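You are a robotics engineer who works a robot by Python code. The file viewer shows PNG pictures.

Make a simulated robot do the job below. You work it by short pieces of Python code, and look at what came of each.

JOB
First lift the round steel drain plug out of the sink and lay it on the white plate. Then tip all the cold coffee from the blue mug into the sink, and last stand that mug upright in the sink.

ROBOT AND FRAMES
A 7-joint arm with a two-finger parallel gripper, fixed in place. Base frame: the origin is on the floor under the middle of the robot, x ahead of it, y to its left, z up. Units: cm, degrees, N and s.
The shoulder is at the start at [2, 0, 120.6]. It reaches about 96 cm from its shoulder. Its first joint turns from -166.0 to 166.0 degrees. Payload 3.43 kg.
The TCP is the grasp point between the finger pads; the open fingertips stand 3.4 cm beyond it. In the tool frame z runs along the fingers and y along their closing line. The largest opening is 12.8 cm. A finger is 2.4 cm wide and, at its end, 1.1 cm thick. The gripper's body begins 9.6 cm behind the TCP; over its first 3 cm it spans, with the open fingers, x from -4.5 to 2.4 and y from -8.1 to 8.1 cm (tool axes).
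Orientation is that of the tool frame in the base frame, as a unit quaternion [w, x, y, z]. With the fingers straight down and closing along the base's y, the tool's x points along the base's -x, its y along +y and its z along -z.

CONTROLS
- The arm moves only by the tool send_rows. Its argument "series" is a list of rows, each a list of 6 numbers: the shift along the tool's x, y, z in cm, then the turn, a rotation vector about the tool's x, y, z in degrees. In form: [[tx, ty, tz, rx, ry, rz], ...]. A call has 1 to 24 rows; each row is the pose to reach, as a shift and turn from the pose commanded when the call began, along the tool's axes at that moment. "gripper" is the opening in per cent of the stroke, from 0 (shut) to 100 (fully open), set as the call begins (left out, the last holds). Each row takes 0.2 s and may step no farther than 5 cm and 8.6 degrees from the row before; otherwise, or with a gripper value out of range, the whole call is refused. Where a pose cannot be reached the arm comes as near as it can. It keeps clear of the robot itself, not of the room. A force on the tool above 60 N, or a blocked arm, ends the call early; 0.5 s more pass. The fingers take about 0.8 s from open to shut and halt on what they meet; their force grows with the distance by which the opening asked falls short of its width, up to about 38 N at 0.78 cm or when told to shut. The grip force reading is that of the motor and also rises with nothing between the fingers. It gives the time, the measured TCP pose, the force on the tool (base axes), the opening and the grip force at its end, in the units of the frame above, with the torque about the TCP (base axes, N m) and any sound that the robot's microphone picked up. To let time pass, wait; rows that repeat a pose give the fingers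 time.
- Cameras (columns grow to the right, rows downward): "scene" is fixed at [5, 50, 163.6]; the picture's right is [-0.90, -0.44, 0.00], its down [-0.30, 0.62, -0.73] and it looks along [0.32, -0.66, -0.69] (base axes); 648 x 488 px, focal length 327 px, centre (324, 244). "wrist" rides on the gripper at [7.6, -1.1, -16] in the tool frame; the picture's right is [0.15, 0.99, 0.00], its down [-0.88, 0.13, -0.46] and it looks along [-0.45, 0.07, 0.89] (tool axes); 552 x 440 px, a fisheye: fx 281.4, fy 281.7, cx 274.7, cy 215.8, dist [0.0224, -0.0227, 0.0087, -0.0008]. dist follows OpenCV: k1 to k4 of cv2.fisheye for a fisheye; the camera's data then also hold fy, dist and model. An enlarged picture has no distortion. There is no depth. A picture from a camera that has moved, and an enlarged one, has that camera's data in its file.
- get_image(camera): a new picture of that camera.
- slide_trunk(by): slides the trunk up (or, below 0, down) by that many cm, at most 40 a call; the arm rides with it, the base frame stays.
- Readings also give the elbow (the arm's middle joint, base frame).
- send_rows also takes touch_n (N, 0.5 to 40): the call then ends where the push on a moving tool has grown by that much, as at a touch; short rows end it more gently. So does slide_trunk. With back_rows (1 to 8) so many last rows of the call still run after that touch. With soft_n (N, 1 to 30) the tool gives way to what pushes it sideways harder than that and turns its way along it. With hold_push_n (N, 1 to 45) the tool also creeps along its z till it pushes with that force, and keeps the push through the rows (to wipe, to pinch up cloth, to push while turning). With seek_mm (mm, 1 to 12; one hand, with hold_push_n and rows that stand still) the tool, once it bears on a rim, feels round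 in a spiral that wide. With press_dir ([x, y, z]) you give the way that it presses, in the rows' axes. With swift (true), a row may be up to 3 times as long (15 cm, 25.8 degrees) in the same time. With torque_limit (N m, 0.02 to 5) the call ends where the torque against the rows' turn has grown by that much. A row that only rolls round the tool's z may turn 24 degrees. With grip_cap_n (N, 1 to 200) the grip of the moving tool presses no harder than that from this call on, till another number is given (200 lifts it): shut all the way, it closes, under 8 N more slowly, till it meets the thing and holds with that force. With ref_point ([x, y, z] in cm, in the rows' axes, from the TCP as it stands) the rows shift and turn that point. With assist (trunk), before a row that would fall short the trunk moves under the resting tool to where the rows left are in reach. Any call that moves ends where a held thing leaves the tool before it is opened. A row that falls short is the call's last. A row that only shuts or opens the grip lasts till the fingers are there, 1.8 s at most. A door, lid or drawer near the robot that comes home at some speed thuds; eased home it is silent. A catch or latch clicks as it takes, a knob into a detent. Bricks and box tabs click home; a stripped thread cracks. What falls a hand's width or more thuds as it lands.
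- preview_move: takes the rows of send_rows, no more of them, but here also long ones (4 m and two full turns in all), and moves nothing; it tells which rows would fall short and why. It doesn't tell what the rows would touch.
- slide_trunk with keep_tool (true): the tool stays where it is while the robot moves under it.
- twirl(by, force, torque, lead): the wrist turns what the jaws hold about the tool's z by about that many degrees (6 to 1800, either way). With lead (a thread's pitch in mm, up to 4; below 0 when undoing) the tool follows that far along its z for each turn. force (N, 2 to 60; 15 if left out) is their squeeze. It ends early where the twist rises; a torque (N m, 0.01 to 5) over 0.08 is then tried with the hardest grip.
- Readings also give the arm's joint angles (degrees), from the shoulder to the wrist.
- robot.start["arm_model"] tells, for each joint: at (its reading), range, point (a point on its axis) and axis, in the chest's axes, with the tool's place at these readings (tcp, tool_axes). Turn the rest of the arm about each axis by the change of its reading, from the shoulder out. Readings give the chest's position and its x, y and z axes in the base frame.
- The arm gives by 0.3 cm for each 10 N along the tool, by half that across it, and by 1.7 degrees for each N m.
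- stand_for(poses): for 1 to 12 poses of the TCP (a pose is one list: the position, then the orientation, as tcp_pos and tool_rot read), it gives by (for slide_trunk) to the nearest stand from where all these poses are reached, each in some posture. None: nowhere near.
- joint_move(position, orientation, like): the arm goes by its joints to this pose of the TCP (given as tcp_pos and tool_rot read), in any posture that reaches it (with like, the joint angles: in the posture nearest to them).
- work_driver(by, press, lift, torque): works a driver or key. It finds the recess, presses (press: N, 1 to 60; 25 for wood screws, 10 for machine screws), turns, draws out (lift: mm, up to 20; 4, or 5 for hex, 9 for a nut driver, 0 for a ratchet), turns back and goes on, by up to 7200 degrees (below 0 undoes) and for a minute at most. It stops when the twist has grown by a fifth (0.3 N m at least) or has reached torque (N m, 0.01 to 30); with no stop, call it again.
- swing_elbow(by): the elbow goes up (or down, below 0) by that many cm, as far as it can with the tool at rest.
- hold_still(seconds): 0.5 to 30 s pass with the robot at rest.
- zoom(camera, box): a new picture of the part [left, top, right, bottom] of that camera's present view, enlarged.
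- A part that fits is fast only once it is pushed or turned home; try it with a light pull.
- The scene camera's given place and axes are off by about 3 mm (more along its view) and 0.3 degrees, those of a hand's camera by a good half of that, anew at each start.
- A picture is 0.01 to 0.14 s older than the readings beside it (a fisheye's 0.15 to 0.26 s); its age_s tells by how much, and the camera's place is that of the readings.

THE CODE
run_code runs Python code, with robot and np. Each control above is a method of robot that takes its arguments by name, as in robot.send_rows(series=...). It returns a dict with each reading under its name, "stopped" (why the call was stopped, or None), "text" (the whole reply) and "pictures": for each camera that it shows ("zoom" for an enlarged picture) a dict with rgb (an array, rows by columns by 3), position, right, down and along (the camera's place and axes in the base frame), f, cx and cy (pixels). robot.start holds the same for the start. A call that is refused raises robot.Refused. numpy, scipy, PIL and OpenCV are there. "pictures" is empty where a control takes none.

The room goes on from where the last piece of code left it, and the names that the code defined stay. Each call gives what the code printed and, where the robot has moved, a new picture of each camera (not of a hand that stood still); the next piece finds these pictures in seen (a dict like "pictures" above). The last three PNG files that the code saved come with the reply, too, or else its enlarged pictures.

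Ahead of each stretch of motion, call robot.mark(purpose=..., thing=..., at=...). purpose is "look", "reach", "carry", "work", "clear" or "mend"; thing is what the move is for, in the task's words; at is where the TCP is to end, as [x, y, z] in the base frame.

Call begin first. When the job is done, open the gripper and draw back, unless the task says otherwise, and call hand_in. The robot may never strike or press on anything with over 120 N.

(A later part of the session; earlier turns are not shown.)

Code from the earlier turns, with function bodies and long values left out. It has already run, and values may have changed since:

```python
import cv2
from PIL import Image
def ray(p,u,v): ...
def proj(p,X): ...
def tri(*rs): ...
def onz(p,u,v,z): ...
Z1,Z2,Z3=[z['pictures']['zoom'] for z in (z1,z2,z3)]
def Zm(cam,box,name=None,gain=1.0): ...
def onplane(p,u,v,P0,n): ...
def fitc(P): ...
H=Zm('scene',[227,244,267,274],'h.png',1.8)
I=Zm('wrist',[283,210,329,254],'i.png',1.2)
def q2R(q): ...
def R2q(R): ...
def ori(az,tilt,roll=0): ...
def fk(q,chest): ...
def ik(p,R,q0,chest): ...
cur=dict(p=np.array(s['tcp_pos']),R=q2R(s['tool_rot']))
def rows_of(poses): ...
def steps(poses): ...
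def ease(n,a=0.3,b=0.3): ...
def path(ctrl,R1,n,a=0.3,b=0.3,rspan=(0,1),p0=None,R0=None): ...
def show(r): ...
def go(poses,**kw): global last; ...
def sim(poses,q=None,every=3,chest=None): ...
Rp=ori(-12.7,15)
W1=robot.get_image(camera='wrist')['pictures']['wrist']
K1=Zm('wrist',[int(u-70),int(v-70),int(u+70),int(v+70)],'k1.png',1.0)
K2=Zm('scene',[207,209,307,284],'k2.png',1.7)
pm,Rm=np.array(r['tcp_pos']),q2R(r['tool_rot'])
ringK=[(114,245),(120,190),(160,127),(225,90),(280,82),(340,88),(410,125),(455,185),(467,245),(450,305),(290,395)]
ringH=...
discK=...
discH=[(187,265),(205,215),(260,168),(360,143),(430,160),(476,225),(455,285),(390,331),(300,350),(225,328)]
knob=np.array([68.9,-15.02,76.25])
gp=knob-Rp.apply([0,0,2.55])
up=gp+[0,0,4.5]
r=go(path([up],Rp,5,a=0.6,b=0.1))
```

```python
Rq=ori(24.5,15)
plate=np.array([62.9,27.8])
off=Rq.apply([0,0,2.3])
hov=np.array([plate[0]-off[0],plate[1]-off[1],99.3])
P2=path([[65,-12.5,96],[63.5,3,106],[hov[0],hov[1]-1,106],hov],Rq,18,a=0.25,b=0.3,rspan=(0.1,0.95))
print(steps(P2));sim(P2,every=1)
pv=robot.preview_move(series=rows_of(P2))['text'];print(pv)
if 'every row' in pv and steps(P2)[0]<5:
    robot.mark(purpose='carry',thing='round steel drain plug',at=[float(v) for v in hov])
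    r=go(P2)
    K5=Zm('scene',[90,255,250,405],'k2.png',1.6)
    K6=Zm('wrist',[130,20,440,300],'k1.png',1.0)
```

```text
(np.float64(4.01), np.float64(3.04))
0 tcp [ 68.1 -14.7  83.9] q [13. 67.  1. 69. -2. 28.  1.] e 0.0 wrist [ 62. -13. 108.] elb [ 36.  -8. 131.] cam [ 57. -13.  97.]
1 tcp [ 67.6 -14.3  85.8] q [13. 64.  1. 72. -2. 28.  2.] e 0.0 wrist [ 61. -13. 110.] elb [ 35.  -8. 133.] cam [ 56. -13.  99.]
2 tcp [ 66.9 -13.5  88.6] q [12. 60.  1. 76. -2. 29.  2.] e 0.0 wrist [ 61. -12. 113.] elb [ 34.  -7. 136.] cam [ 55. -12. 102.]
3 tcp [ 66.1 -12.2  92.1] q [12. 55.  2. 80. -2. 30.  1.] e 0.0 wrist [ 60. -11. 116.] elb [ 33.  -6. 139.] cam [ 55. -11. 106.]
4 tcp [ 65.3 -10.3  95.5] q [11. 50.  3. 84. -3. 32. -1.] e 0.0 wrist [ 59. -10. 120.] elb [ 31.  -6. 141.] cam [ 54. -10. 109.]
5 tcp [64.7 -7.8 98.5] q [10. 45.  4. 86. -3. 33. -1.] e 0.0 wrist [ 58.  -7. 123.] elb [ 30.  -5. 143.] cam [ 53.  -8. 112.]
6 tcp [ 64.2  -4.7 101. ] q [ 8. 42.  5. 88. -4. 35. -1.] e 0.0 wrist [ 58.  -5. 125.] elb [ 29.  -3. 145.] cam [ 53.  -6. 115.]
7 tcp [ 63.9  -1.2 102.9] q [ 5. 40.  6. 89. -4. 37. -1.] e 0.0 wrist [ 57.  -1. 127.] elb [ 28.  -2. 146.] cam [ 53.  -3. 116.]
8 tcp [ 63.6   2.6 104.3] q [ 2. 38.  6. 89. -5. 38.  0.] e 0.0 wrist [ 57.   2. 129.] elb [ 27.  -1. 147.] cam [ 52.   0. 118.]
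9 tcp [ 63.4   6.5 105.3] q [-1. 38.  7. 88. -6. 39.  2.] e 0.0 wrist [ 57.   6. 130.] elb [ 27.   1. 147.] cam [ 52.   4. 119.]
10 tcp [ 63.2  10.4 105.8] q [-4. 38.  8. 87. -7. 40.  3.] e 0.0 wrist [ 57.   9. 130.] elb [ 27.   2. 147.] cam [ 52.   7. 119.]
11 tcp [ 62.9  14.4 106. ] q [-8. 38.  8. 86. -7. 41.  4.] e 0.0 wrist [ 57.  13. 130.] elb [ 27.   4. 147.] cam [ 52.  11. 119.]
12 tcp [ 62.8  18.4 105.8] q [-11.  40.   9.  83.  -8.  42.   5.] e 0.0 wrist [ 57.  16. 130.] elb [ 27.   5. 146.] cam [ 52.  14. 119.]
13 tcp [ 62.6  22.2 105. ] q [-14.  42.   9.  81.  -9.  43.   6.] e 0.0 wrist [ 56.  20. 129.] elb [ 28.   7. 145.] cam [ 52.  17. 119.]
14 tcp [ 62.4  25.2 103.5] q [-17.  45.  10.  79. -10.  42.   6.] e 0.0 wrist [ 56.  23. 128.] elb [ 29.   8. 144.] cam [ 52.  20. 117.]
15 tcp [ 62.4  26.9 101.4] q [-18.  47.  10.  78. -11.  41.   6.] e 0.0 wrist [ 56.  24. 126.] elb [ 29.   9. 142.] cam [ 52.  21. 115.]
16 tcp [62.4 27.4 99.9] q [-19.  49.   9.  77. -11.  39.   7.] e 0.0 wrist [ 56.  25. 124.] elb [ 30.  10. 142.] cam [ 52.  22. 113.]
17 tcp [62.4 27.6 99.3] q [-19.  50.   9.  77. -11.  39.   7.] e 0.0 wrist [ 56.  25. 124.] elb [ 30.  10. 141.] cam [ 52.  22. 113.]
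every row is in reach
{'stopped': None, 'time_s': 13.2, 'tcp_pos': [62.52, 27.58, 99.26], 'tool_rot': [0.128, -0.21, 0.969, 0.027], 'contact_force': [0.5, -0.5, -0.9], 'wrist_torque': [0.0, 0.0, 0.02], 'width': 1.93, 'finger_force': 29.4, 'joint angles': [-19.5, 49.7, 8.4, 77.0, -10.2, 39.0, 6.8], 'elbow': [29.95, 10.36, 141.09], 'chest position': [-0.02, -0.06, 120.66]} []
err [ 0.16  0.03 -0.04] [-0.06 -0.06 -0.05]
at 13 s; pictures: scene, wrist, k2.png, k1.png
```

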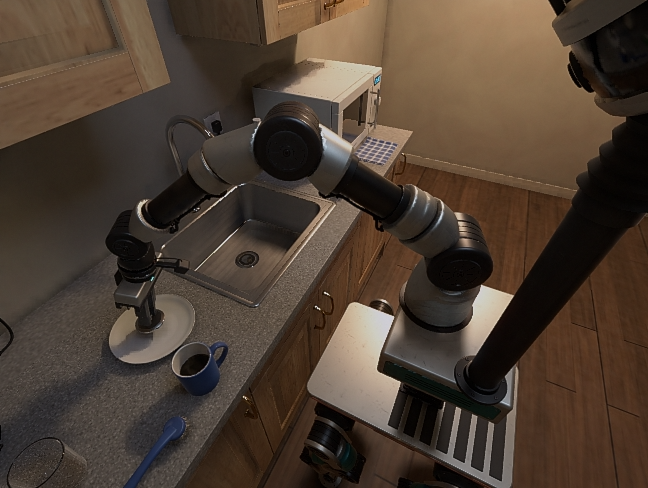

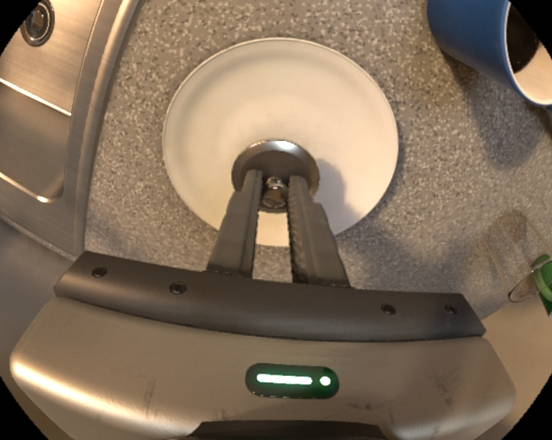

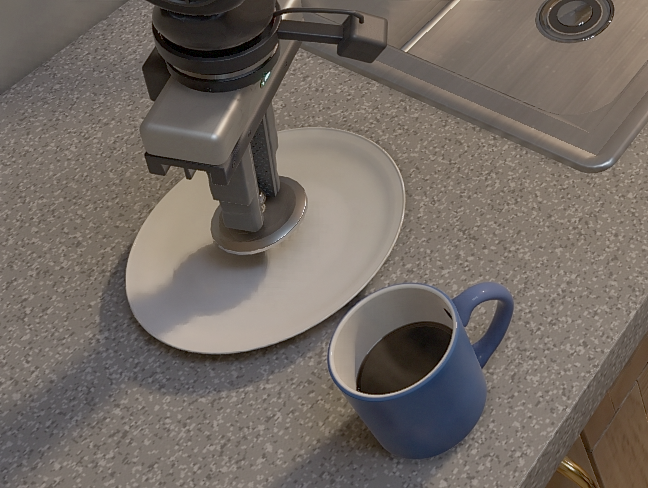

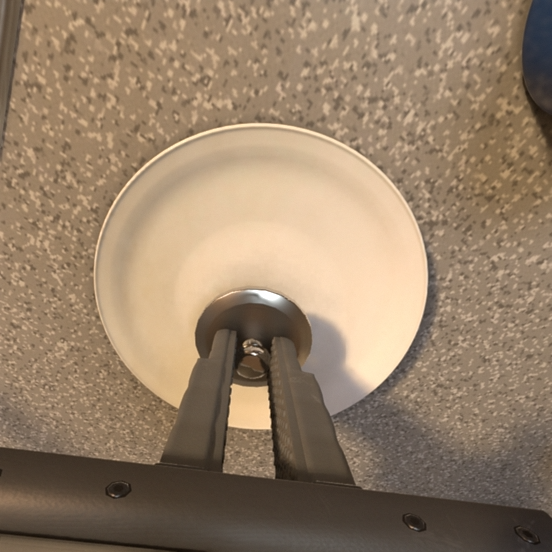

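```python
W2=seen['wrist']
M2=Zm('wrist',[410,0,552,125])
plK=[(94,280),(110,205),(165,148),(260,123),(350,147),(410,208),(428,280),(412,345),(370,395),(250,428),(160,400),(112,345)]
for z in (92.5,93,93.5): print(z,fitc([onz(K6,*a,z) for a in plK]))
zs=np.r_[98.8,98.2,97.7,np.arange(97.35,93.9,-0.22)]
PP=[(np.array([hov[0],hov[1],z]),Rq) for z in zs]
robot.mark(purpose='carry',thing='round steel drain plug',at=[float(hov[0]),float(hov[1]),95.8])
r=go(PP,touch_n=3)
K5=Zm('scene',[105,285,205,360],'k2.png',1.6)
K7=Zm('wrist',[200,100,350,250],'k1.png',1.0)
```

```text
92.5 (array([63.22, 28.36]), np.float64(10.2), np.float64(0.079))
93 (array([62.96, 28.2 ]), np.float64(9.95), np.float64(0.077))
93.5 (array([62.7 , 28.05]), np.float64(9.7), np.float64(0.075))
RESYNC time_s: 16.0
tcp_pos: [62.38, 27.46, 96.24]
tool_rot: [0.128, -0.21, 0.969, 0.027]
contact_force: [0.3, 0.2, 0.8]
wrist_torque: [0.04, 0.01, -0.01]
width: 1.93
finger_force: 29.5
joint angles: [-19.7, 52.4, 7.9, 77.4, -10.5, 35.9, 7.1]
elbow: [30.83, 10.74, 139.83]
joints allow a turn about the tool's z of: [200.0, -210.0]
trunk travel left (down, up): [-27.0, 5.4]
chest position: [-0.02, -0.06, 120.66]
chest axes: [[1.0, 0.0, 0.0], [0.0, 1.0, 0.0], [0.0, 0.0, 1.0]]
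stopped in row 11: the force on the tool changed by as much as was asked; the commanded pose now lies on the row's line, as far along as the tool got
{'stopped': "stopped in row 11: the force on the tool changed by as much as was asked; the commanded pose now lies on the row's line, as far along as the tool got", 'time_s': 16.0, 'tcp_pos': [62.38, 27.46, 96.24], 'tool_rot': [0.128, -0.21, 0.969, 0.027], 'contact_force': [0.3, 0.2, 0.8], 'wrist_torque': [0.04, 0.01, -0.01], 'width': 1.93, 'finger_force': 29.5, 'joint angles': [-19.7, 52.4, 7.9, 77.4, -10.5, 35.9, 7.1], 'elbow': [30.83, 10.74, 139.83], 'chest position': [-0.02, -0.06, 120.66]} []
err [ 0.02 -0.09  2.19] [-0.06 -0.06 -0.05]
at 16 s; pictures: scene, wrist, k2.png, k1.png
```

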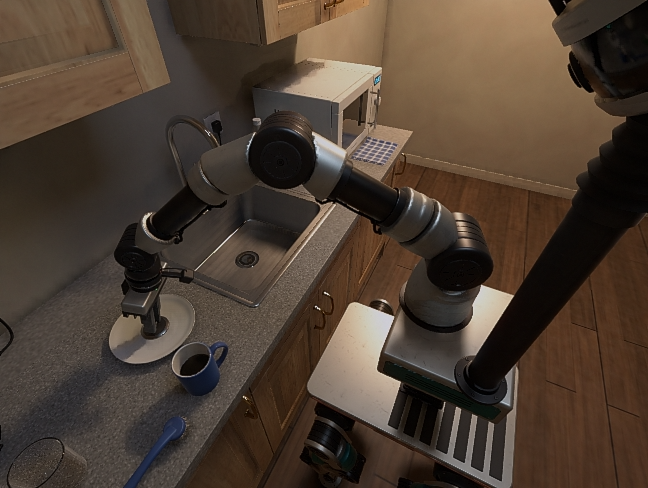

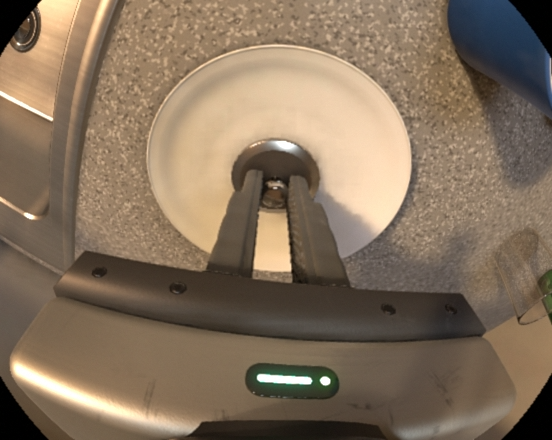

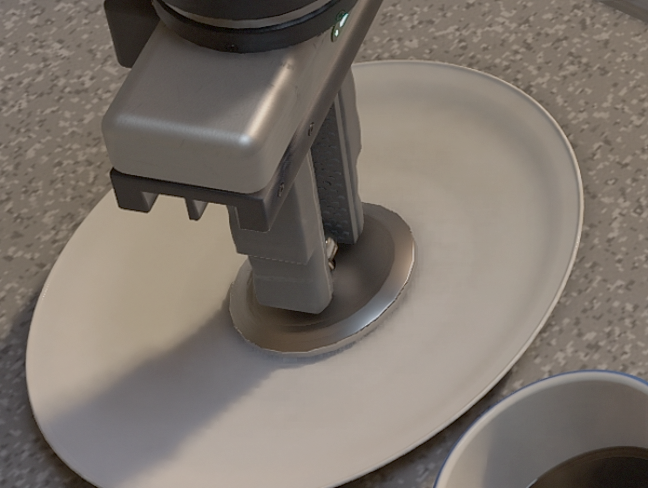

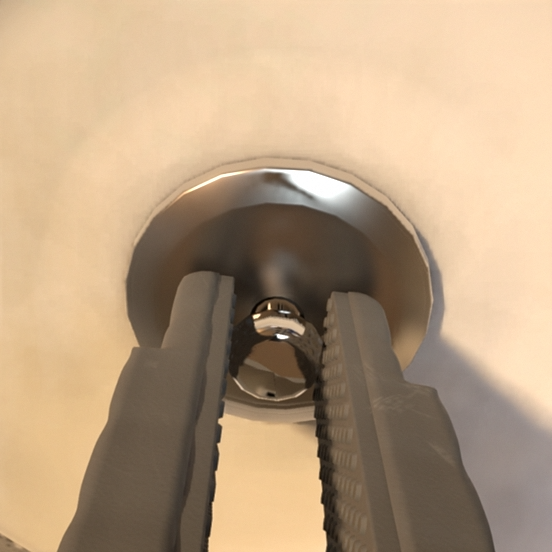

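```python
for z in (96,96.5,97,97.5): print('coffee',z,fitc([onz(Z2,*a,z) for a in [(193,322),(197,288),(215,250),(260,208),(320,187),(360,191),(384,203)]]))
def overlay(p,c,ztop,zb=90.7,r=3.97,gain=1.3):
    im=(255*(p['rgb']/255.)**(1/gain)).astype(np.uint8).copy()
    t=np.linspace(0,2*np.pi,60)
    for z in (ztop,zb):
        for u,v in proj(p,np.c_[c[0]+r*np.cos(t),c[1]+r*np.sin(t),z+0*t]):
            if abs(u)<3000 and abs(v)<3000: cv2.circle(im,(int(round(u)),int(round(v))),1,(255,0,0),-1)
    return im
Image.fromarray(overlay(M2,[43.8,32.8],100.3)).save('m.png')
# hand model for clearance
def box(x,y,z,n=5): return np.array(np.meshgrid(np.linspace(*x,n),np.linspace(*y,n),np.linspace(*z,n))).reshape(3,-1).T
t=np.linspace(0,2*np.pi,16,endpoint=False)
HAND=np.vstack([box((-4.5,2.4),(-8.1,8.1),(-12.6,-9.6)),box((-3,3),(-8.1,8.1),(-15.5,-12.6)),box((-6.5,0),(-3.5,3.5),(-17,-11)),box((6,11),(-3.6,1.4),(-20,-15)),
  *[np.c_[4.5*np.cos(t),4.5*np.sin(t),z+0*t] for z in (-17,-20)],*[np.c_[5.8*np.cos(t),5.8*np.sin(t),z+0*t] for z in (-23,-25,-28)],box((-1.3,1.3),(4,7.5),(-9.6,3.4)),box((-1.3,1.3),(-7.5,-4),(-9.6,3.4))])
def clear(p,R,pts=HAND):
    X=p+R.apply(pts)
    din=np.minimum.reduce([X[:,0]-49,84-X[:,0],X[:,1]+38,6.8-X[:,1]]).clip(0)
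    din=np.maximum(din,(34.5-X[:,0]).clip(0))
    d=np.hypot(din,(X[:,2]-91.2).clip(0))
    dn=np.hypot((np.hypot(X[:,0]-70.8,X[:,1]+15.4)-1.5).clip(0),(111-X[:,2]).clip(0))
    return round(d.min(),1),round(dn.min(),1)
TH=51;AZ=48
Rg=ori(AZ,TH);mg=np.array([43.8,32.8,95.7])
preg=mg-Rg.apply([0,0,11.5])
print(preg)
p0=cur['p']
P3=path([p0+[-1.2,-0.5,7],[50,25,109],preg-Rg.apply([0,0,3])+[2,0,2],preg],Rg,16,rspan=(0.1,0.9))
print(steps(P3));q=sim(P3,every=1)
t2=np.linspace(0,2*np.pi,30)
MUG=np.vstack([np.c_[43.8+4*np.cos(t2),32.8+4*np.sin(t2),100.3+0*t2],[[43.8+d*np.cos(np.radians(245)),32.8+d*np.sin(np.radians(245)),99.8] for d in (4.5,5.5,6.5,7.5)]])
FING=np.vstack([box((-1.3,1.3),(6.4,8),(-9.6,3.4),8),box((-1.3,1.3),(-8,-6.4),(-9.6,3.4),8),HAND[:500]])
from scipy.spatial.distance import cdist
print([round(cdist(p+R.apply(FING),MUG).min(),1) for p,R in P3],[round((p+R.apply(FING))[:,2].min(),1) for p,R in P3])
print(robot.preview_move(series=rows_of(P3+[(mg,Rg)]))['text'])
```

```text
coffee 96 (array([43.88, 32.41]), np.float64(3.46), np.float64(0.007))
coffee 96.5 (array([43.59, 32.54]), np.float64(3.44), np.float64(0.007))
coffee 97 (array([43.3 , 32.67]), np.float64(3.41), np.float64(0.007))
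coffee 97.5 (array([43.01, 32.8 ]), np.float64(3.39), np.float64(0.007))
[ 37.82  26.16 102.94]
(np.float64(2.66), np.float64(4.28))
0 tcp [62.3 27.4 96.7] q [-20.  52.   8.  78. -10.  36.   7.] e 0.0 wrist [ 56.  25. 121.] elb [ 31.  11. 140.] cam [ 52.  22. 110.]
1 tcp [62.  27.3 97.9] q [-19.  50.   8.  79. -10.  37.   7.] e 0.0 wrist [ 56.  25. 122.] elb [ 30.  10. 141.] cam [ 52.  22. 111.]
2 tcp [61.4 27.2 99.7] q [-19.  47.   9.  81. -10.  37.   7.] e 0.0 wrist [ 55.  24. 124.] elb [ 29.  10. 142.] cam [ 51.  21. 113.]
3 tcp [ 60.3  26.9 101.9] q [-17.  43.  10.  87. -10.  33.   5.] e 0.0 wrist [ 53.  23. 126.] elb [ 28.   9. 145.] cam [ 50.  20. 115.]
4 tcp [ 58.7  26.6 103.9] q [-15.  37.  12.  94.  -9.  27.   2.] e 0.0 wrist [ 51.  22. 127.] elb [ 26.   7. 147.] cam [ 48.  19. 116.]
5 tcp [ 56.6  26.2 105.5] q [-12.  32.  15. 102.  -9.  22.  -1.] e 0.0 wrist [ 48.  20. 128.] elb [ 24.   5. 149.] cam [ 46.  18. 117.]
6 tcp [ 54.3  25.8 106.7] q [ -8.  28.  20. 109.  -8.  16.  -4.] e 0.01 wrist [ 44.  18. 129.] elb [ 21.   4. 151.] cam [ 43.  17. 117.]
7 tcp [ 51.8  25.4 107.6] q [ -2.  24.  26. 117.  -7.   9.  -7.] e 0.01 wrist [ 41.  17. 129.] elb [ 20.   2. 152.] cam [ 40.  15. 117.]
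8 tcp [ 49.2  25.1 108.1] q [  6.  21.  34. 124.  -7.   3.  -9.] e 0.01 wrist [ 38.  15. 128.] elb [ 18.   0. 153.] cam [ 38.  14. 116.]
9 tcp [ 46.6  24.9 108.2] q [ 15.  20.  42. 131. -10.  -4.  -9.] e 0.01 wrist [ 35.  14. 127.] elb [ 17.  -1. 154.] cam [ 35.  13. 115.]
10 tcp [ 43.9  24.7 107.9] q [ 20.  19.  47. 137. -14. -12.  -8.] e 0.01 wrist [ 32.  12. 126.] elb [ 16.  -2. 154.] cam [ 33.  12. 114.]
11 tcp [ 41.4  24.7 107.1] q [ 21.  19.  48. 143. -16. -21.  -9.] e 0.0 wrist [ 29.  11. 124.] elb [ 16.  -3. 154.] cam [ 30.  12. 112.]
12 tcp [ 39.3  25.  105.9] q [ 19.  22.  46. 147. -15. -29. -14.] e 0.45 wrist [ 27.  11. 122.] elb [ 18.  -3. 153.] cam [ 29.  12. 110.]
13 tcp [ 38.2  25.5 104.4] q [ 15.  25.  43. 147. -12. -32. -17.] e 1.26 wrist [ 26.  12. 120.] elb [ 20.  -2. 152.] cam [ 28.  12. 109.]
14 tcp [ 37.9  26.  103.3] q [ 12.  28.  41. 147.  -9. -34. -20.] e 1.34 wrist [ 26.  12. 119.] elb [ 21.  -2. 151.] cam [ 27.  12. 107.]
15 tcp [ 37.8  26.2 102.9] q [ 11.  28.  40. 147.  -9. -35. -21.] e 1.29 wrist [ 26.  12. 119.] elb [ 22.  -1. 151.] cam [ 27.  13. 107.]
[np.float64(8.4), np.float64(8.9), np.float64(8.7), np.float64(7.9), np.float64(6.7), np.float64(5.2), np.float64(3.9), np.float64(4.0), np.float64(4.6), np.float64(4.9), np.float64(4.4), np.float64(4.4), np.float64(4.9), np.float64(5.0), np.float64(4.4), np.float64(4.2)] [np.float64(93.0), np.float64(94.3), np.float64(96.1), np.float64(98.1), np.float64(100.1), np.float64(101.7), np.float64(102.9), np.float64(103.8), np.float64(104.4), np.float64(104.5), np.float64(104.4), np.float64(103.8), np.float64(102.7), np.float64(101.3), np.float64(100.2), np.float64(99.8)]
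would fall short: row 13, 14, 15, 16 (row 13: joint 4 at its end (1 is at the shoulder); short by 0.5 cm and 1.0 degrees; another posture of the arm reaches the last pose; with assist the robot looks for a place from which the rows are in reach)
at 16 s; pictures: scene, wrist, m.png
```

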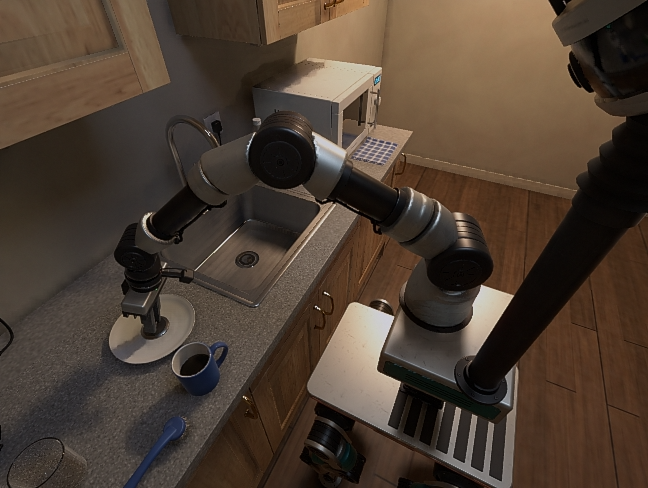

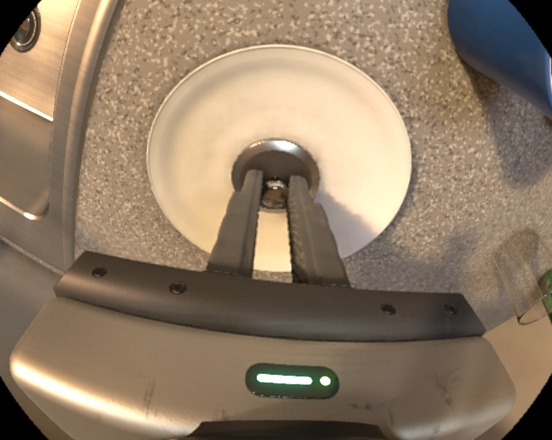

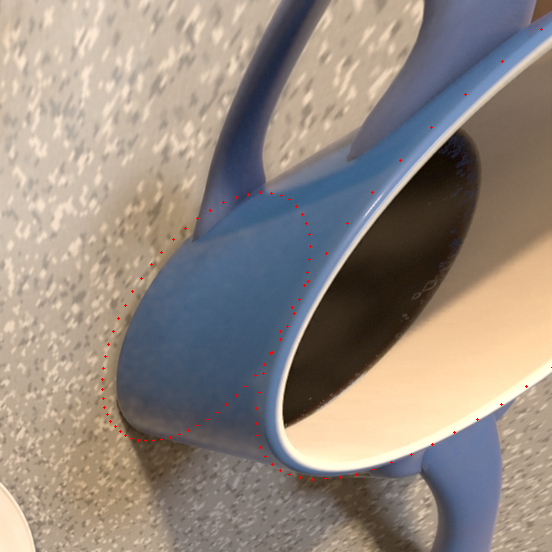

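```python
TH=50;AZ=42
Rg=ori(AZ,TH);mg=np.array([43.8,32.85,95.7])
preg=mg+np.array([-0.3,-0.3,9.0])
P3=path([p0+[-1.0,-0.3,7.5],[49,30.5,109.5],preg+[0.3,0,3],preg],Rg,14,rspan=(0.1,0.92))
print(steps(P3));q=sim(P3,every=1)
print([float(round(cdist(p+R.apply(FING),MUG).min(),1)) for p,R in P3])
P4=path([mg],Rg,7,p0=preg,R0=Rg);q=sim(P4,q)
print([float(round(cdist(p+R.apply(FING),MUG).min(),1)) for p,R in P4])
print(robot.preview_move(series=rows_of(P3+P4))['text'])
# carry to the sink
Rs=ori(-14,TH);ps=np.array([68,-17,92.5])
P5=path([mg+[1.0,0,5],[50,22,101.5],[61,2,101.5],[67,-14,98],ps],Rs,24,p0=mg,R0=Rg,rspan=(0.08,0.95))
q=sim(P5,q,every=2);print([clear(p,R) for p,R in P5][::2])
```

```text
(np.float64(2.58), np.float64(4.35))
0 tcp [62.3 27.4 96.7] q [-20.  52.   8.  78. -10.  36.   7.] e 0.0 wrist [ 56.  25. 121.] elb [ 31.  11. 140.] cam [ 52.  22. 110.]
1 tcp [62.  27.4 98.1] q [-20.  50.   8.  78. -10.  37.   7.] e 0.0 wrist [ 56.  25. 122.] elb [ 30.  10. 141.] cam [ 52.  22. 112.]
2 tcp [ 61.4  27.4 100. ] q [-19.  47.   9.  82. -10.  36.   6.] e 0.0 wrist [ 55.  24. 124.] elb [ 29.  10. 143.] cam [ 51.  21. 113.]
3 tcp [ 60.3  27.6 102.2] q [-18.  42.  10.  88. -10.  30.   5.] e 0.0 wrist [ 53.  23. 126.] elb [ 27.   9. 145.] cam [ 50.  21. 115.]
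4 tcp [ 58.7  27.9 104.2] q [-17.  37.  12.  95. -10.  25.   4.] e 0.0 wrist [ 50.  23. 127.] elb [ 25.   8. 147.] cam [ 48.  20. 116.]
5 tcp [ 56.7  28.4 105.8] q [-16.  32.  13. 102. -10.  19.   3.] e 0.0 wrist [ 47.  22. 128.] elb [ 23.   7. 149.] cam [ 45.  20. 116.]
6 tcp [ 54.5  29.  106.9] q [-16.  28.  14. 108. -10.  12.   3.] e 0.0 wrist [ 44.  21. 128.] elb [ 21.   6. 151.] cam [ 43.  20. 116.]
7 tcp [ 52.2  29.7 107.9] q [-16.  25.  15. 115. -10.   6.   3.] e 0.0 wrist [ 40.  21. 128.] elb [ 19.   6. 152.] cam [ 40.  20. 116.]
8 tcp [ 49.8  30.4 108.6] q [-17.  21.  16. 121. -10.  -1.   3.] e 0.0 wrist [ 37.  20. 128.] elb [ 17.   6. 153.] cam [ 38.  20. 116.]
9 tcp [ 47.4  31.2 108.8] q [-19.  19.  14. 127.  -9.  -9.   2.] e 0.01 wrist [ 34.  20. 127.] elb [ 16.   6. 154.] cam [ 35.  20. 115.]
10 tcp [ 45.2  32.  108. ] q [-23.  19.  13. 132.  -6. -18.  -1.] e 0.01 wrist [ 31.  20. 125.] elb [ 16.   6. 154.] cam [ 33.  20. 113.]
11 tcp [ 44.   32.4 106.5] q [-24.  21.  12. 135.  -5. -25.  -3.] e 0.0 wrist [ 30.  20. 123.] elb [ 17.   7. 153.] cam [ 32.  20. 111.]
12 tcp [ 43.6  32.5 105.2] q [-25.  23.  11. 135.  -4. -28.  -4.] e 0.0 wrist [ 29.  20. 121.] elb [ 17.   8. 152.] cam [ 32.  20. 110.]
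13 tcp [ 43.5  32.6 104.7] q [-26.  24.  11. 135.  -3. -29.  -4.] e 0.0 wrist [ 29.  20. 121.] elb [ 18.   8. 152.] cam [ 31.  20. 109.]
[8.5, 9.0, 8.7, 8.0, 7.0, 6.0, 4.9, 4.7, 5.0, 5.3, 4.7, 3.8, 3.1, 2.8]
0 tcp [ 43.5  32.6 104.1] q [-26.  25.  11. 135.  -3. -30.  -5.] e 0.0 wrist [ 29.  20. 120.] elb [ 18.   9. 152.] cam [ 32.  20. 109.]
3 tcp [43.7 32.7 99.4] q [-27.  34.  10. 134.  -3. -37.  -6.] e 0.0 wrist [ 29.  20. 116.] elb [ 22.  11. 149.] cam [ 32.  20. 104.]
6 tcp [43.8 32.8 95.7] q [-28.  40.   9. 133.  -3. -42.  -7.] e 0.0 wrist [ 30.  20. 112.] elb [ 25.  12. 146.] cam [ 32.  21. 100.]
[2.6, 2.4, 2.5, 2.4, 2.5, 2.4, 2.1]
every row is in reach
0 tcp [43.9 32.8 96.1] q [-27.  40.   9. 133.  -3. -41.  -7.] e 0.0 wrist [ 30.  20. 112.] elb [ 25.  12. 146.] cam [ 32.  21. 101.]
2 tcp [44.7 32.2 98.6] q [-25.  35.  10. 133.  -5. -37.  -6.] e 0.0 wrist [ 30.  19. 115.] elb [ 23.  11. 148.] cam [ 33.  20. 103.]
4 tcp [ 46.8  28.6 100.9] q [-21.  31.   9. 134.  -8. -34.  -3.] e 0.0 wrist [ 32.  17. 117.] elb [ 22.   8. 150.] cam [ 34.  17. 105.]
6 tcp [ 49.6  23.1 101.3] q [-16.  30.   7. 135. -10. -34.  -1.] e 0.0 wrist [ 33.  13. 117.] elb [ 22.   6. 150.] cam [ 36.  13. 106.]
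8 tcp [ 52.6  17.3 101.5] q [-11.  30.   5. 134. -11. -33.   1.] e 0.0 wrist [ 35.   9. 118.] elb [ 23.   4. 150.] cam [ 38.   9. 106.]
10 tcp [ 55.7  11.6 101.5] q [ -6.  31.   3. 131. -12. -32.   3.] e 0.0 wrist [ 37.   6. 118.] elb [ 23.   2. 150.] cam [ 40.   5. 106.]
12 tcp [ 58.8   5.8 101.3] q [ -2.  33.   1. 127. -12. -30.   5.] e 0.0 wrist [ 40.   2. 117.] elb [ 24.   1. 149.] cam [ 42.   1. 106.]
14 tcp [ 61.5  -0.  100.8] q [  2.  35.  -1. 122. -12. -28.   6.] e 0.0 wrist [ 42.  -2. 117.] elb [ 26.  -1. 148.] cam [ 45.  -3. 105.]
16 tcp [64.  -6.  99.8] q [  5.  39.  -3. 117. -10. -26.   8.] e 0.0 wrist [ 45.  -5. 116.] elb [ 27.  -2. 146.] cam [ 47.  -6. 104.]
18 tcp [ 66.  -11.5  97.8] q [  7.  44.  -5. 111.  -8. -25.   9.] e 0.0 wrist [ 47.  -9. 114.] elb [ 29.  -4. 144.] cam [ 49. -10. 102.]
20 tcp [ 67.4 -15.3  94.9] q [  7.  50.  -7. 105.  -4. -25.  10.] e 0.0 wrist [ 49. -11. 111.] elb [ 32.  -4. 141.] cam [ 50. -12.  99.]
22 tcp [ 67.9 -16.8  92.8] q [  9.  54.  -6. 102.  -6. -26.  10.] e 0.0 wrist [ 49. -12. 109.] elb [ 33.  -5. 139.] cam [ 51. -14.  97.]
23 tcp [ 68.  -17.   92.5] q [ 10.  54.  -6. 102.  -6. -26.  10.] e 0.0 wrist [ 49. -12. 109.] elb [ 33.  -6. 139.] cam [ 51. -14.  97.]
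[(np.float64(1.7), np.float64(44.4)), (np.float64(4.2), np.float64(43.3)), (np.float64(6.6), np.float64(39.8)), (np.float64(7.0), np.float64(34.3)), (np.float64(7.1), np.float64(28.6)), (np.float64(7.1), np.float64(23.0)), (np.float64(6.9), np.float64(17.8)), (np.float64(6.4), np.float64(13.3)), (np.float64(7.6), np.float64(10.3)), (np.float64(7.8), np.float64(8.1)), (np.float64(5.0), np.float64(7.3)), (np.float64(2.8), np.float64(8.0))]
at 16 s; pictures: scene, wrist
```

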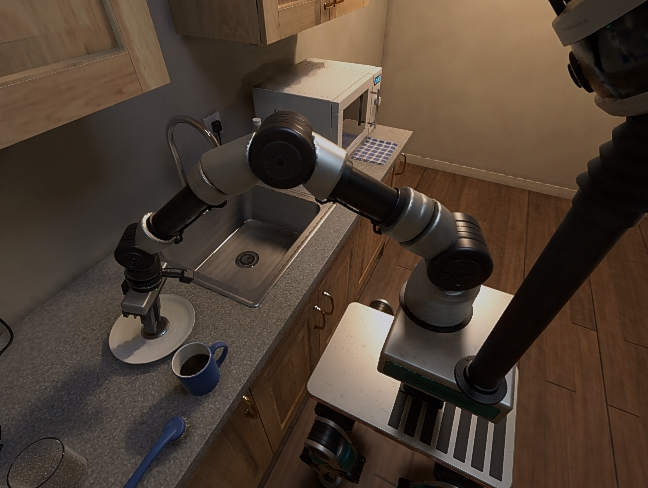

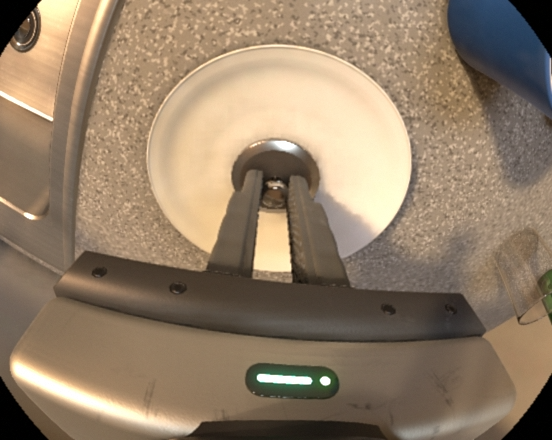

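```python
robot.mark(purpose='clear',thing='round steel drain plug',at=[float(v) for v in p0])
r=go([(cur['p'],cur['R'])],gripper=34)
robot.mark(purpose='reach',thing='blue mug',at=[float(v) for v in preg])
r=go(P3,gripper=100)
N1=Zm('wrist',[140,0,420,260])
N2=Zm('scene',[90,275,250,405],'k2.png',1.6)
Image.fromarray(overlay(N1,[43.8,32.85],100.3,gain=1.1)).save('m.png')
```

```text
{'stopped': None, 'time_s': 16.5, 'tcp_pos': [62.38, 27.46, 96.24], 'tool_rot': [0.128, -0.21, 0.969, 0.027], 'contact_force': [0.2, 0.2, -0.8], 'wrist_torque': [0.01, 0.02, -0.01], 'width': 4.3, 'finger_force': 0.0, 'joint angles': [-19.7, 52.4, 7.9, 77.4, -10.5, 35.9, 7.1], 'elbow': [30.83, 10.74, 139.83], 'chest position': [-0.02, -0.06, 120.66]} ['mean force: [0.0, -0.08, 0.06]']
err [0. 0. 0.] [0. 0. 0.]
{'stopped': None, 'time_s': 19.7, 'tcp_pos': [43.64, 32.7, 104.78], 'tool_rot': [0.394, -0.323, 0.846, 0.154], 'contact_force': [0.1, -0.9, 0.1], 'wrist_torque': [-0.03, -0.01, 0.01], 'width': 12.8, 'finger_force': 0.0, 'joint angles': [-25.9, 24.0, 10.9, 135.3, -4.3, -28.6, -3.4], 'elbow': [17.8, 8.14, 152.2], 'chest position': [-0.02, -0.06, 120.66]} []
err [0.14 0.15 0.08] [ 0.31  0.17 -0.04]
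at 20 s; pictures: scene, wrist, k2.png, m.png
```

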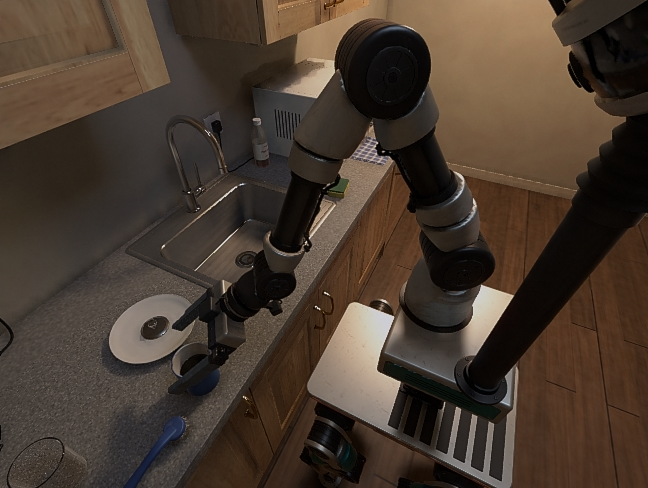

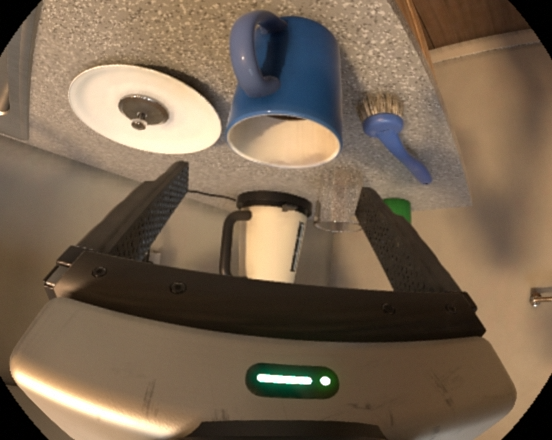

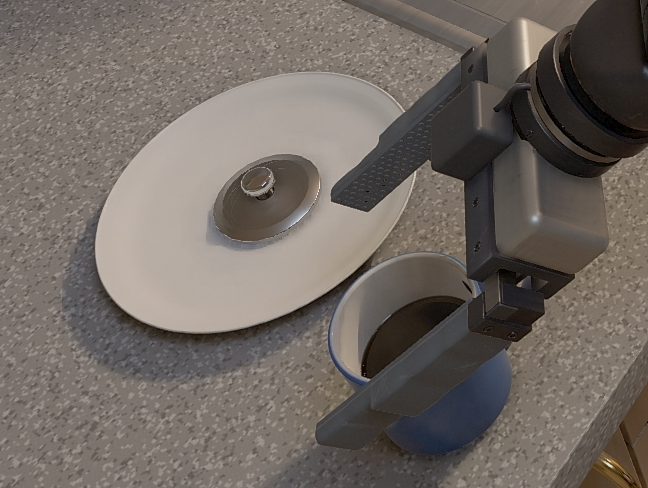

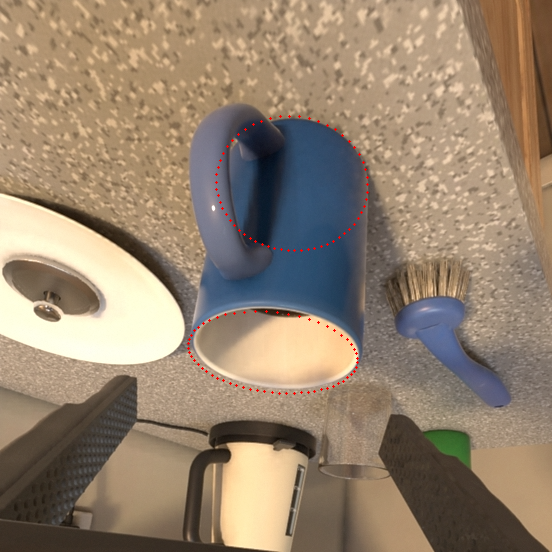

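```python
mg=np.array([43.72,32.88,95.7])
robot.mark(purpose='reach',thing='blue mug',at=[float(v) for v in mg])
r=go(path([mg],Rg,7))
if not r['stopped'] and np.linalg.norm(r['contact_force'])<4:
    r=go([(mg,Rg)],gripper=0,grip_cap_n=38)
N3=Zm('scene',[140,305,260,405],'k2.png',1.6)
```

```text
{'stopped': None, 'time_s': 21.6, 'tcp_pos': [43.77, 32.92, 95.64], 'tool_rot': [0.394, -0.323, 0.847, 0.152], 'contact_force': [0.7, -0.2, -0.8], 'wrist_torque': [-0.01, -0.02, -0.01], 'width': 12.8, 'finger_force': 0.1, 'joint angles': [-27.8, 40.1, 8.9, 132.5, -3.2, -41.8, -6.5], 'elbow': [24.75, 12.56, 145.89], 'chest position': [-0.02, -0.06, 120.66]} []
err [ 0.05  0.04 -0.06] [ 0.1   0.14 -0.17]
{'stopped': None, 'time_s': 22.7, 'tcp_pos': [43.81, 32.91, 95.65], 'tool_rot': [0.394, -0.324, 0.846, 0.153], 'contact_force': [1.1, 0.1, 0.5], 'wrist_torque': [0.11, 0.07, 0.0], 'width': 7.71, 'finger_force': 38.2, 'joint angles': [-27.8, 40.1, 8.9, 132.5, -3.2, -41.7, -6.6], 'elbow': [24.75, 12.56, 145.89], 'chest position': [-0.02, -0.07, 120.66]} ['mean force: [0.41, -0.21, 0.48]']
err [ 0.09  0.03 -0.05] [0.17 0.12 0.01]
at 23 s; pictures: scene, wrist, k2.png
```

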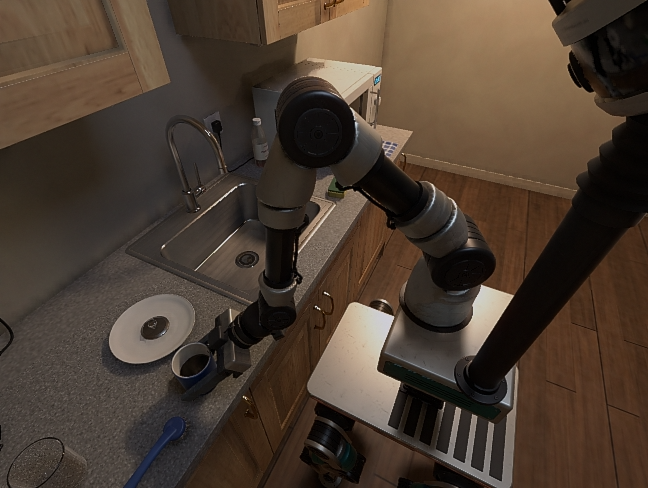

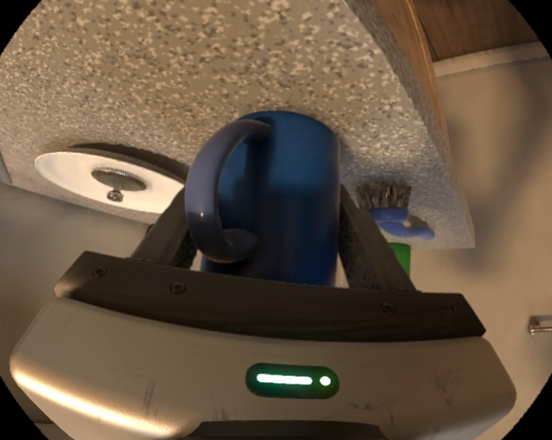

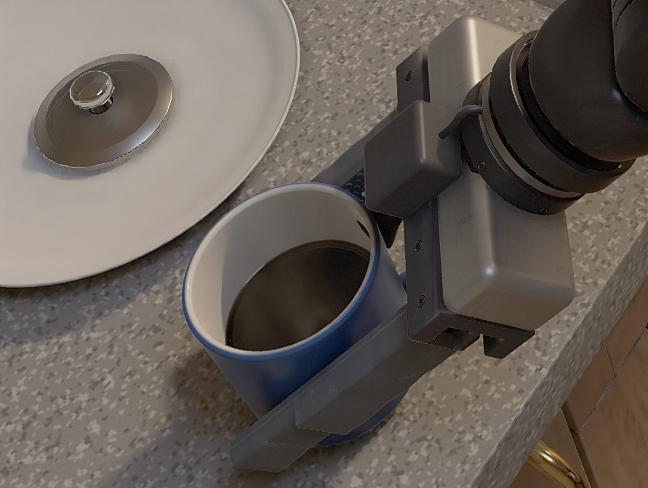

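```python
Wg=seen['wrist']
upT=Rg.inv().apply([0,0,1])
def lip(p,R):
    a=R.apply(upT);g=np.array([0,0,-1.]);d=g-(g@a)*a;n=np.linalg.norm(d)
    return (p+4.4*a+(3.9*d/n if n>1e-6 else 0)).round(1),round(float(np.degrees(np.arccos(np.clip(a[2],-1,1)))),0)
AS=-14;Rs=ori(AS,TH);ps=np.array([69,-18,94.0])
def sm(x): x=np.clip(x,0,1);return x*x*(3-2*x)
def pour(rho):
    th=TH+23*sm((rho-70)/(175-70))/sm((158-70)/(175-70))
    z=94-3.5*sm(rho/70)+2.3*sm((rho-85)/60)
    return np.array([69,-18,z]),ori(AS,th,-rho)
P5=path([mg+[0.3,-0.3,5],[49,21,101.7],[61,2,101.7],[68,-15,99],ps],Rs,24,rspan=(0.08,0.95))
print(steps(P5));q=sim(P5,every=8)
PO=[pour(x) for x in np.linspace(0,158,15)]
for p,R in PO: print(p,lip(p,R),[float(c) for c in clear(p,R)])
q=sim(PO,q,every=2)
pv=robot.preview_move(series=rows_of(P5[2::3]+PO[1:]))['text'];print(pv)
if 'every row' in pv and steps(P5)[0]<5:
    robot.mark(purpose='carry',thing='blue mug',at=[float(v) for v in ps])
    r=go(P5)
    N4=Zm('scene',[170,165,330,285],'k2.png',1.6)
```

```text
(np.float64(3.3), np.float64(3.43))
0 tcp [43.7 32.9 96.1] q [-28.  39.   9. 133.  -3. -41.  -7.] e 0.0 wrist [ 29.  20. 112.] elb [ 24.  12. 146.] cam [ 32.  21. 101.]
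8 tcp [ 51.8  16.7 101.7] q [-11.  29.   5. 135. -12. -34.   2.] e 0.0 wrist [ 34.   8. 118.] elb [ 22.   4. 150.] cam [ 37.   8. 106.]
16 tcp [ 64.5  -6.4 100.4] q [  5.  39.  -3. 116. -12. -25.   9.] e 0.0 wrist [ 45.  -6. 116.] elb [ 27.  -2. 147.] cam [ 47.  -7. 105.]
23 tcp [ 69. -18.  94.] q [ 11.  53.  -6. 100.  -9. -23.  12.] e 0.0 wrist [ 50. -13. 110.] elb [ 32.  -6. 139.] cam [ 52. -15.  98.]
[ 69. -18.  94.] (array([ 69. , -18. ,  98.4]), 0.0) [4.2, 6.3]
[ 69.   -18.    93.76] (array([ 69.8, -13.6,  97.5]), 9.0) [4.1, 6.8]
[ 69.   -18.    93.14] (array([ 69.6, -13. ,  96.2]), 17.0) [3.7, 6.9]
[ 69.   -18.    92.34] (array([ 69.3, -12.6,  94.6]), 26.0) [3.5, 7.0]
[ 69.   -18.    91.51] (array([ 68.9, -12.3,  93. ]), 34.0) [3.7, 7.5]
[ 69.   -18.    90.84] (array([ 68.5, -12.2,  91.5]), 42.0) [4.4, 6.8]
[ 69.   -18.    90.51] (array([ 68. , -12.2,  90.3]), 51.0) [4.1, 6.5]
[ 69.  -18.   90.5] (array([ 67.6, -12.4,  89.5]), 59.0) [3.8, 6.8]
[ 69.   -18.    90.55] (array([ 67.1, -12.8,  88.7]), 67.0) [3.5, 7.9]
[ 69.   -18.    90.93] (array([ 66.8, -13.3,  88.2]), 76.0) [3.5, 8.4]
[ 69.   -18.    91.53] (array([ 66.6, -14. ,  88. ]), 86.0) [2.9, 8.3]
[ 69.   -18.    92.16] (array([ 66.6, -14.8,  87.9]), 95.0) [2.5, 8.6]
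[ 69.   -18.    92.64] (array([ 66.8, -15.6,  87.8]), 104.0) [2.3, 9.6]
[ 69.  -18.   92.8] (array([ 67.1, -16.3,  87.5]), 113.0) [2.3, 11.2]
[ 69.  -18.   92.8] (array([ 67.4, -16.9,  87.2]), 119.0) [1.9, 11.5]
0 tcp [ 69. -18.  94.] q [ 11.  53.  -6. 100.  -9. -23.  12.] e 0.0 wrist [ 50. -13. 110.] elb [ 32.  -6. 139.] cam [ 52. -15.  98.]
2 tcp [ 69.  -18.   93.1] q [  5.  55. -14.  99. -15. -25.   0.] e 0.0 wrist [ 50. -13. 109.] elb [ 33.  -4. 138.] cam [ 52. -18.  98.]
4 tcp [ 69.  -18.   91.5] q [ -1.  59. -21.  99. -20. -27. -11.] e 0.0 wrist [ 50. -13. 108.] elb [ 35.  -1. 136.] cam [ 53. -20.  98.]
6 tcp [ 69.  -18.   90.5] q [ -7.  63. -29.  98. -24. -30. -23.] e 0.0 wrist [ 50. -13. 107.] elb [ 35.   2. 134.] cam [ 54. -22.  99.]
8 tcp [ 69.  -18.   90.6] q [-14.  67. -39.  99. -23. -36. -37.] e 0.0 wrist [ 50. -13. 106.] elb [ 36.   6. 132.] cam [ 56. -22. 101.]
10 tcp [ 69.  -18.   91.5] q [-22.  75. -49. 101. -14. -46. -54.] e 0.0 wrist [ 48. -13. 104.] elb [ 36.  11. 128.] cam [ 56. -22. 103.]
12 tcp [ 69.  -18.   92.6] q [-29.  86. -58. 103.  -3. -53. -70.] e 0.0 wrist [ 47. -12. 103.] elb [ 35.  15. 121.] cam [ 56. -19. 105.]
14 tcp [ 69.  -18.   92.8] q [-34.  97. -64. 103.   8. -56. -85.] e 0.0 wrist [ 46. -12. 100.] elb [ 33.  17. 115.] cam [ 56. -17. 105.]
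every row is in reach
{'stopped': None, 'time_s': 28.2, 'tcp_pos': [69.18, -17.82, 93.76], 'tool_rot': [0.42, 0.109, 0.899, -0.051], 'contact_force': [0.8, 0.8, -4.8], 'wrist_torque': [-0.02, -0.04, 0.02], 'width': 7.71, 'finger_force': 38.4, 'joint angles': [10.1, 53.2, -6.7, 99.7, -9.1, -23.2, 12.3], 'elbow': [32.22, -5.84, 139.23], 'chest position': [0.02, -0.07, 120.63]} []
err [ 0.18  0.18 -0.24] [-0.03 -0.08  0.17]
at 28 s; pictures: scene, wrist, k2.png
```

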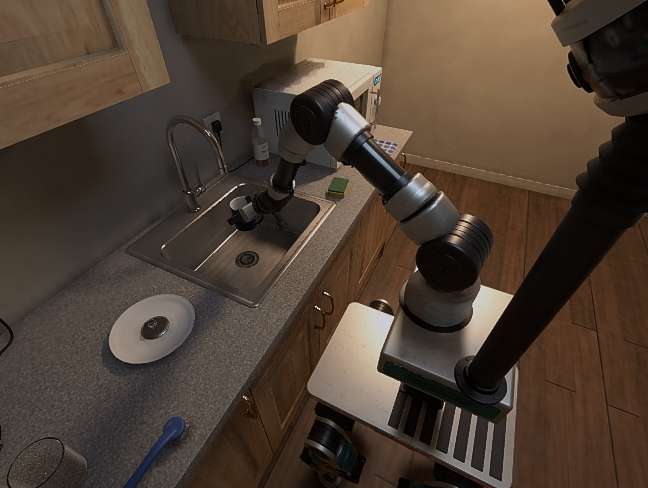

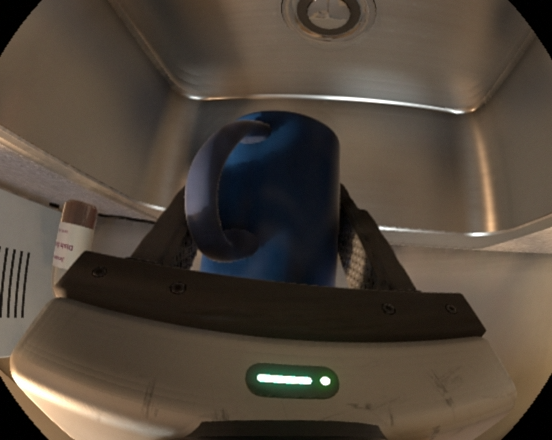

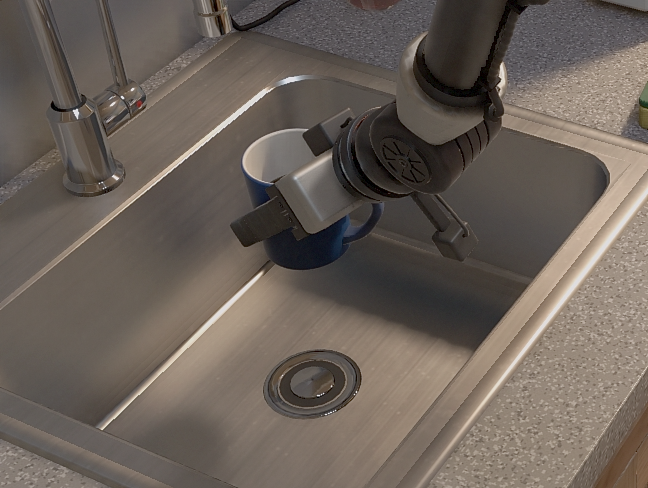

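```python
def pour(rho):
    th=TH+25*sm((rho-70)/(175-70))/sm((160-70)/(175-70))
    z=94-3.0*sm(rho/70)+3.8*sm((rho-80)/80)
    return np.array([69,-18,z]),ori(AS,th,-rho)
dA=[2,4.5,6.5,7.5,8,8,7.5,6.5,5,4,3.2]+[2.7]*13
rA=np.cumsum(dA)
dB=[2.7]*6+[3,3.2,3.5,4,4.5,5,5.5,5.5,5,4,2.2,0.6]
rB=rA[-1]+np.cumsum(dB)
print(rA[-1],rB[-1])
PA=[pour(x) for x in rA];PB=[pour(x) for x in rB];PB+= [PB[-1]]*6
print(steps(PA),min(clear(*a)[0] for a in PA+PB),min(clear(*a)[1] for a in PA+PB),lip(*PB[-1]))
pv=robot.preview_move(series=rows_of((PA+PB)[1::2]))['text'];print(pv)
if 'every row' in pv:
    robot.mark(purpose='work',thing='cold coffee from the blue mug',at=[float(v) for v in PB[-1][0]])
    r=go(PA)
    mid=r['pictures']
    if not r['stopped'] and abs(r['width']-7.71)<0.2:
        r=go(PB)
    N5=Zm('scene',[170,165,330,285],'k2.png',1.6)
    if mid: Image.fromarray(np.hstack([mid['scene']['rgb'][:440],mid['wrist']['rgb']])).save('mid.png')
```

```text
97.80000000000004 160.00000000000006
(np.float64(0.51), np.float64(8.0)) 2.2 6.1 (array([ 67.6, -17.1,  89.2]), 122.0)
every row is in reach
{'stopped': None, 'time_s': 33.4, 'tcp_pos': [69.15, -17.88, 91.23], 'tool_rot': [0.259, -0.593, 0.661, -0.378], 'contact_force': [0.2, 0.3, -3.4], 'wrist_torque': [0.01, -0.01, -0.04], 'width': 7.71, 'finger_force': 37.7, 'joint angles': [-16.7, 69.0, -42.2, 100.0, -20.8, -39.4, -42.4], 'elbow': [35.57, 7.75, 130.82], 'chest position': [-0.0, -0.07, 120.63]} []
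err [ 0.15  0.12 -0.25] [ 0.25 -0.07  0.13]
{'stopped': None, 'time_s': 38.6, 'tcp_pos': [69.14, -17.88, 94.6], 'tool_rot': [-0.032, 0.759, -0.231, 0.608], 'contact_force': [0.4, 0.2, -2.5], 'wrist_torque': [0.02, 0.02, 0.01], 'width': 7.69, 'finger_force': 38.0, 'joint angles': [-35.4, 97.3, -65.9, 104.3, 9.6, -56.2, -85.8], 'elbow': [32.82, 18.12, 114.43], 'chest position': [-0.0, -0.07, 120.62]} ['mean force: [-0.12, 0.02, -2.53]']
err [ 0.14  0.12 -0.2 ] [-0.06  0.01  0.1 ]
at 39 s; pictures: scene, wrist, k2.png
```

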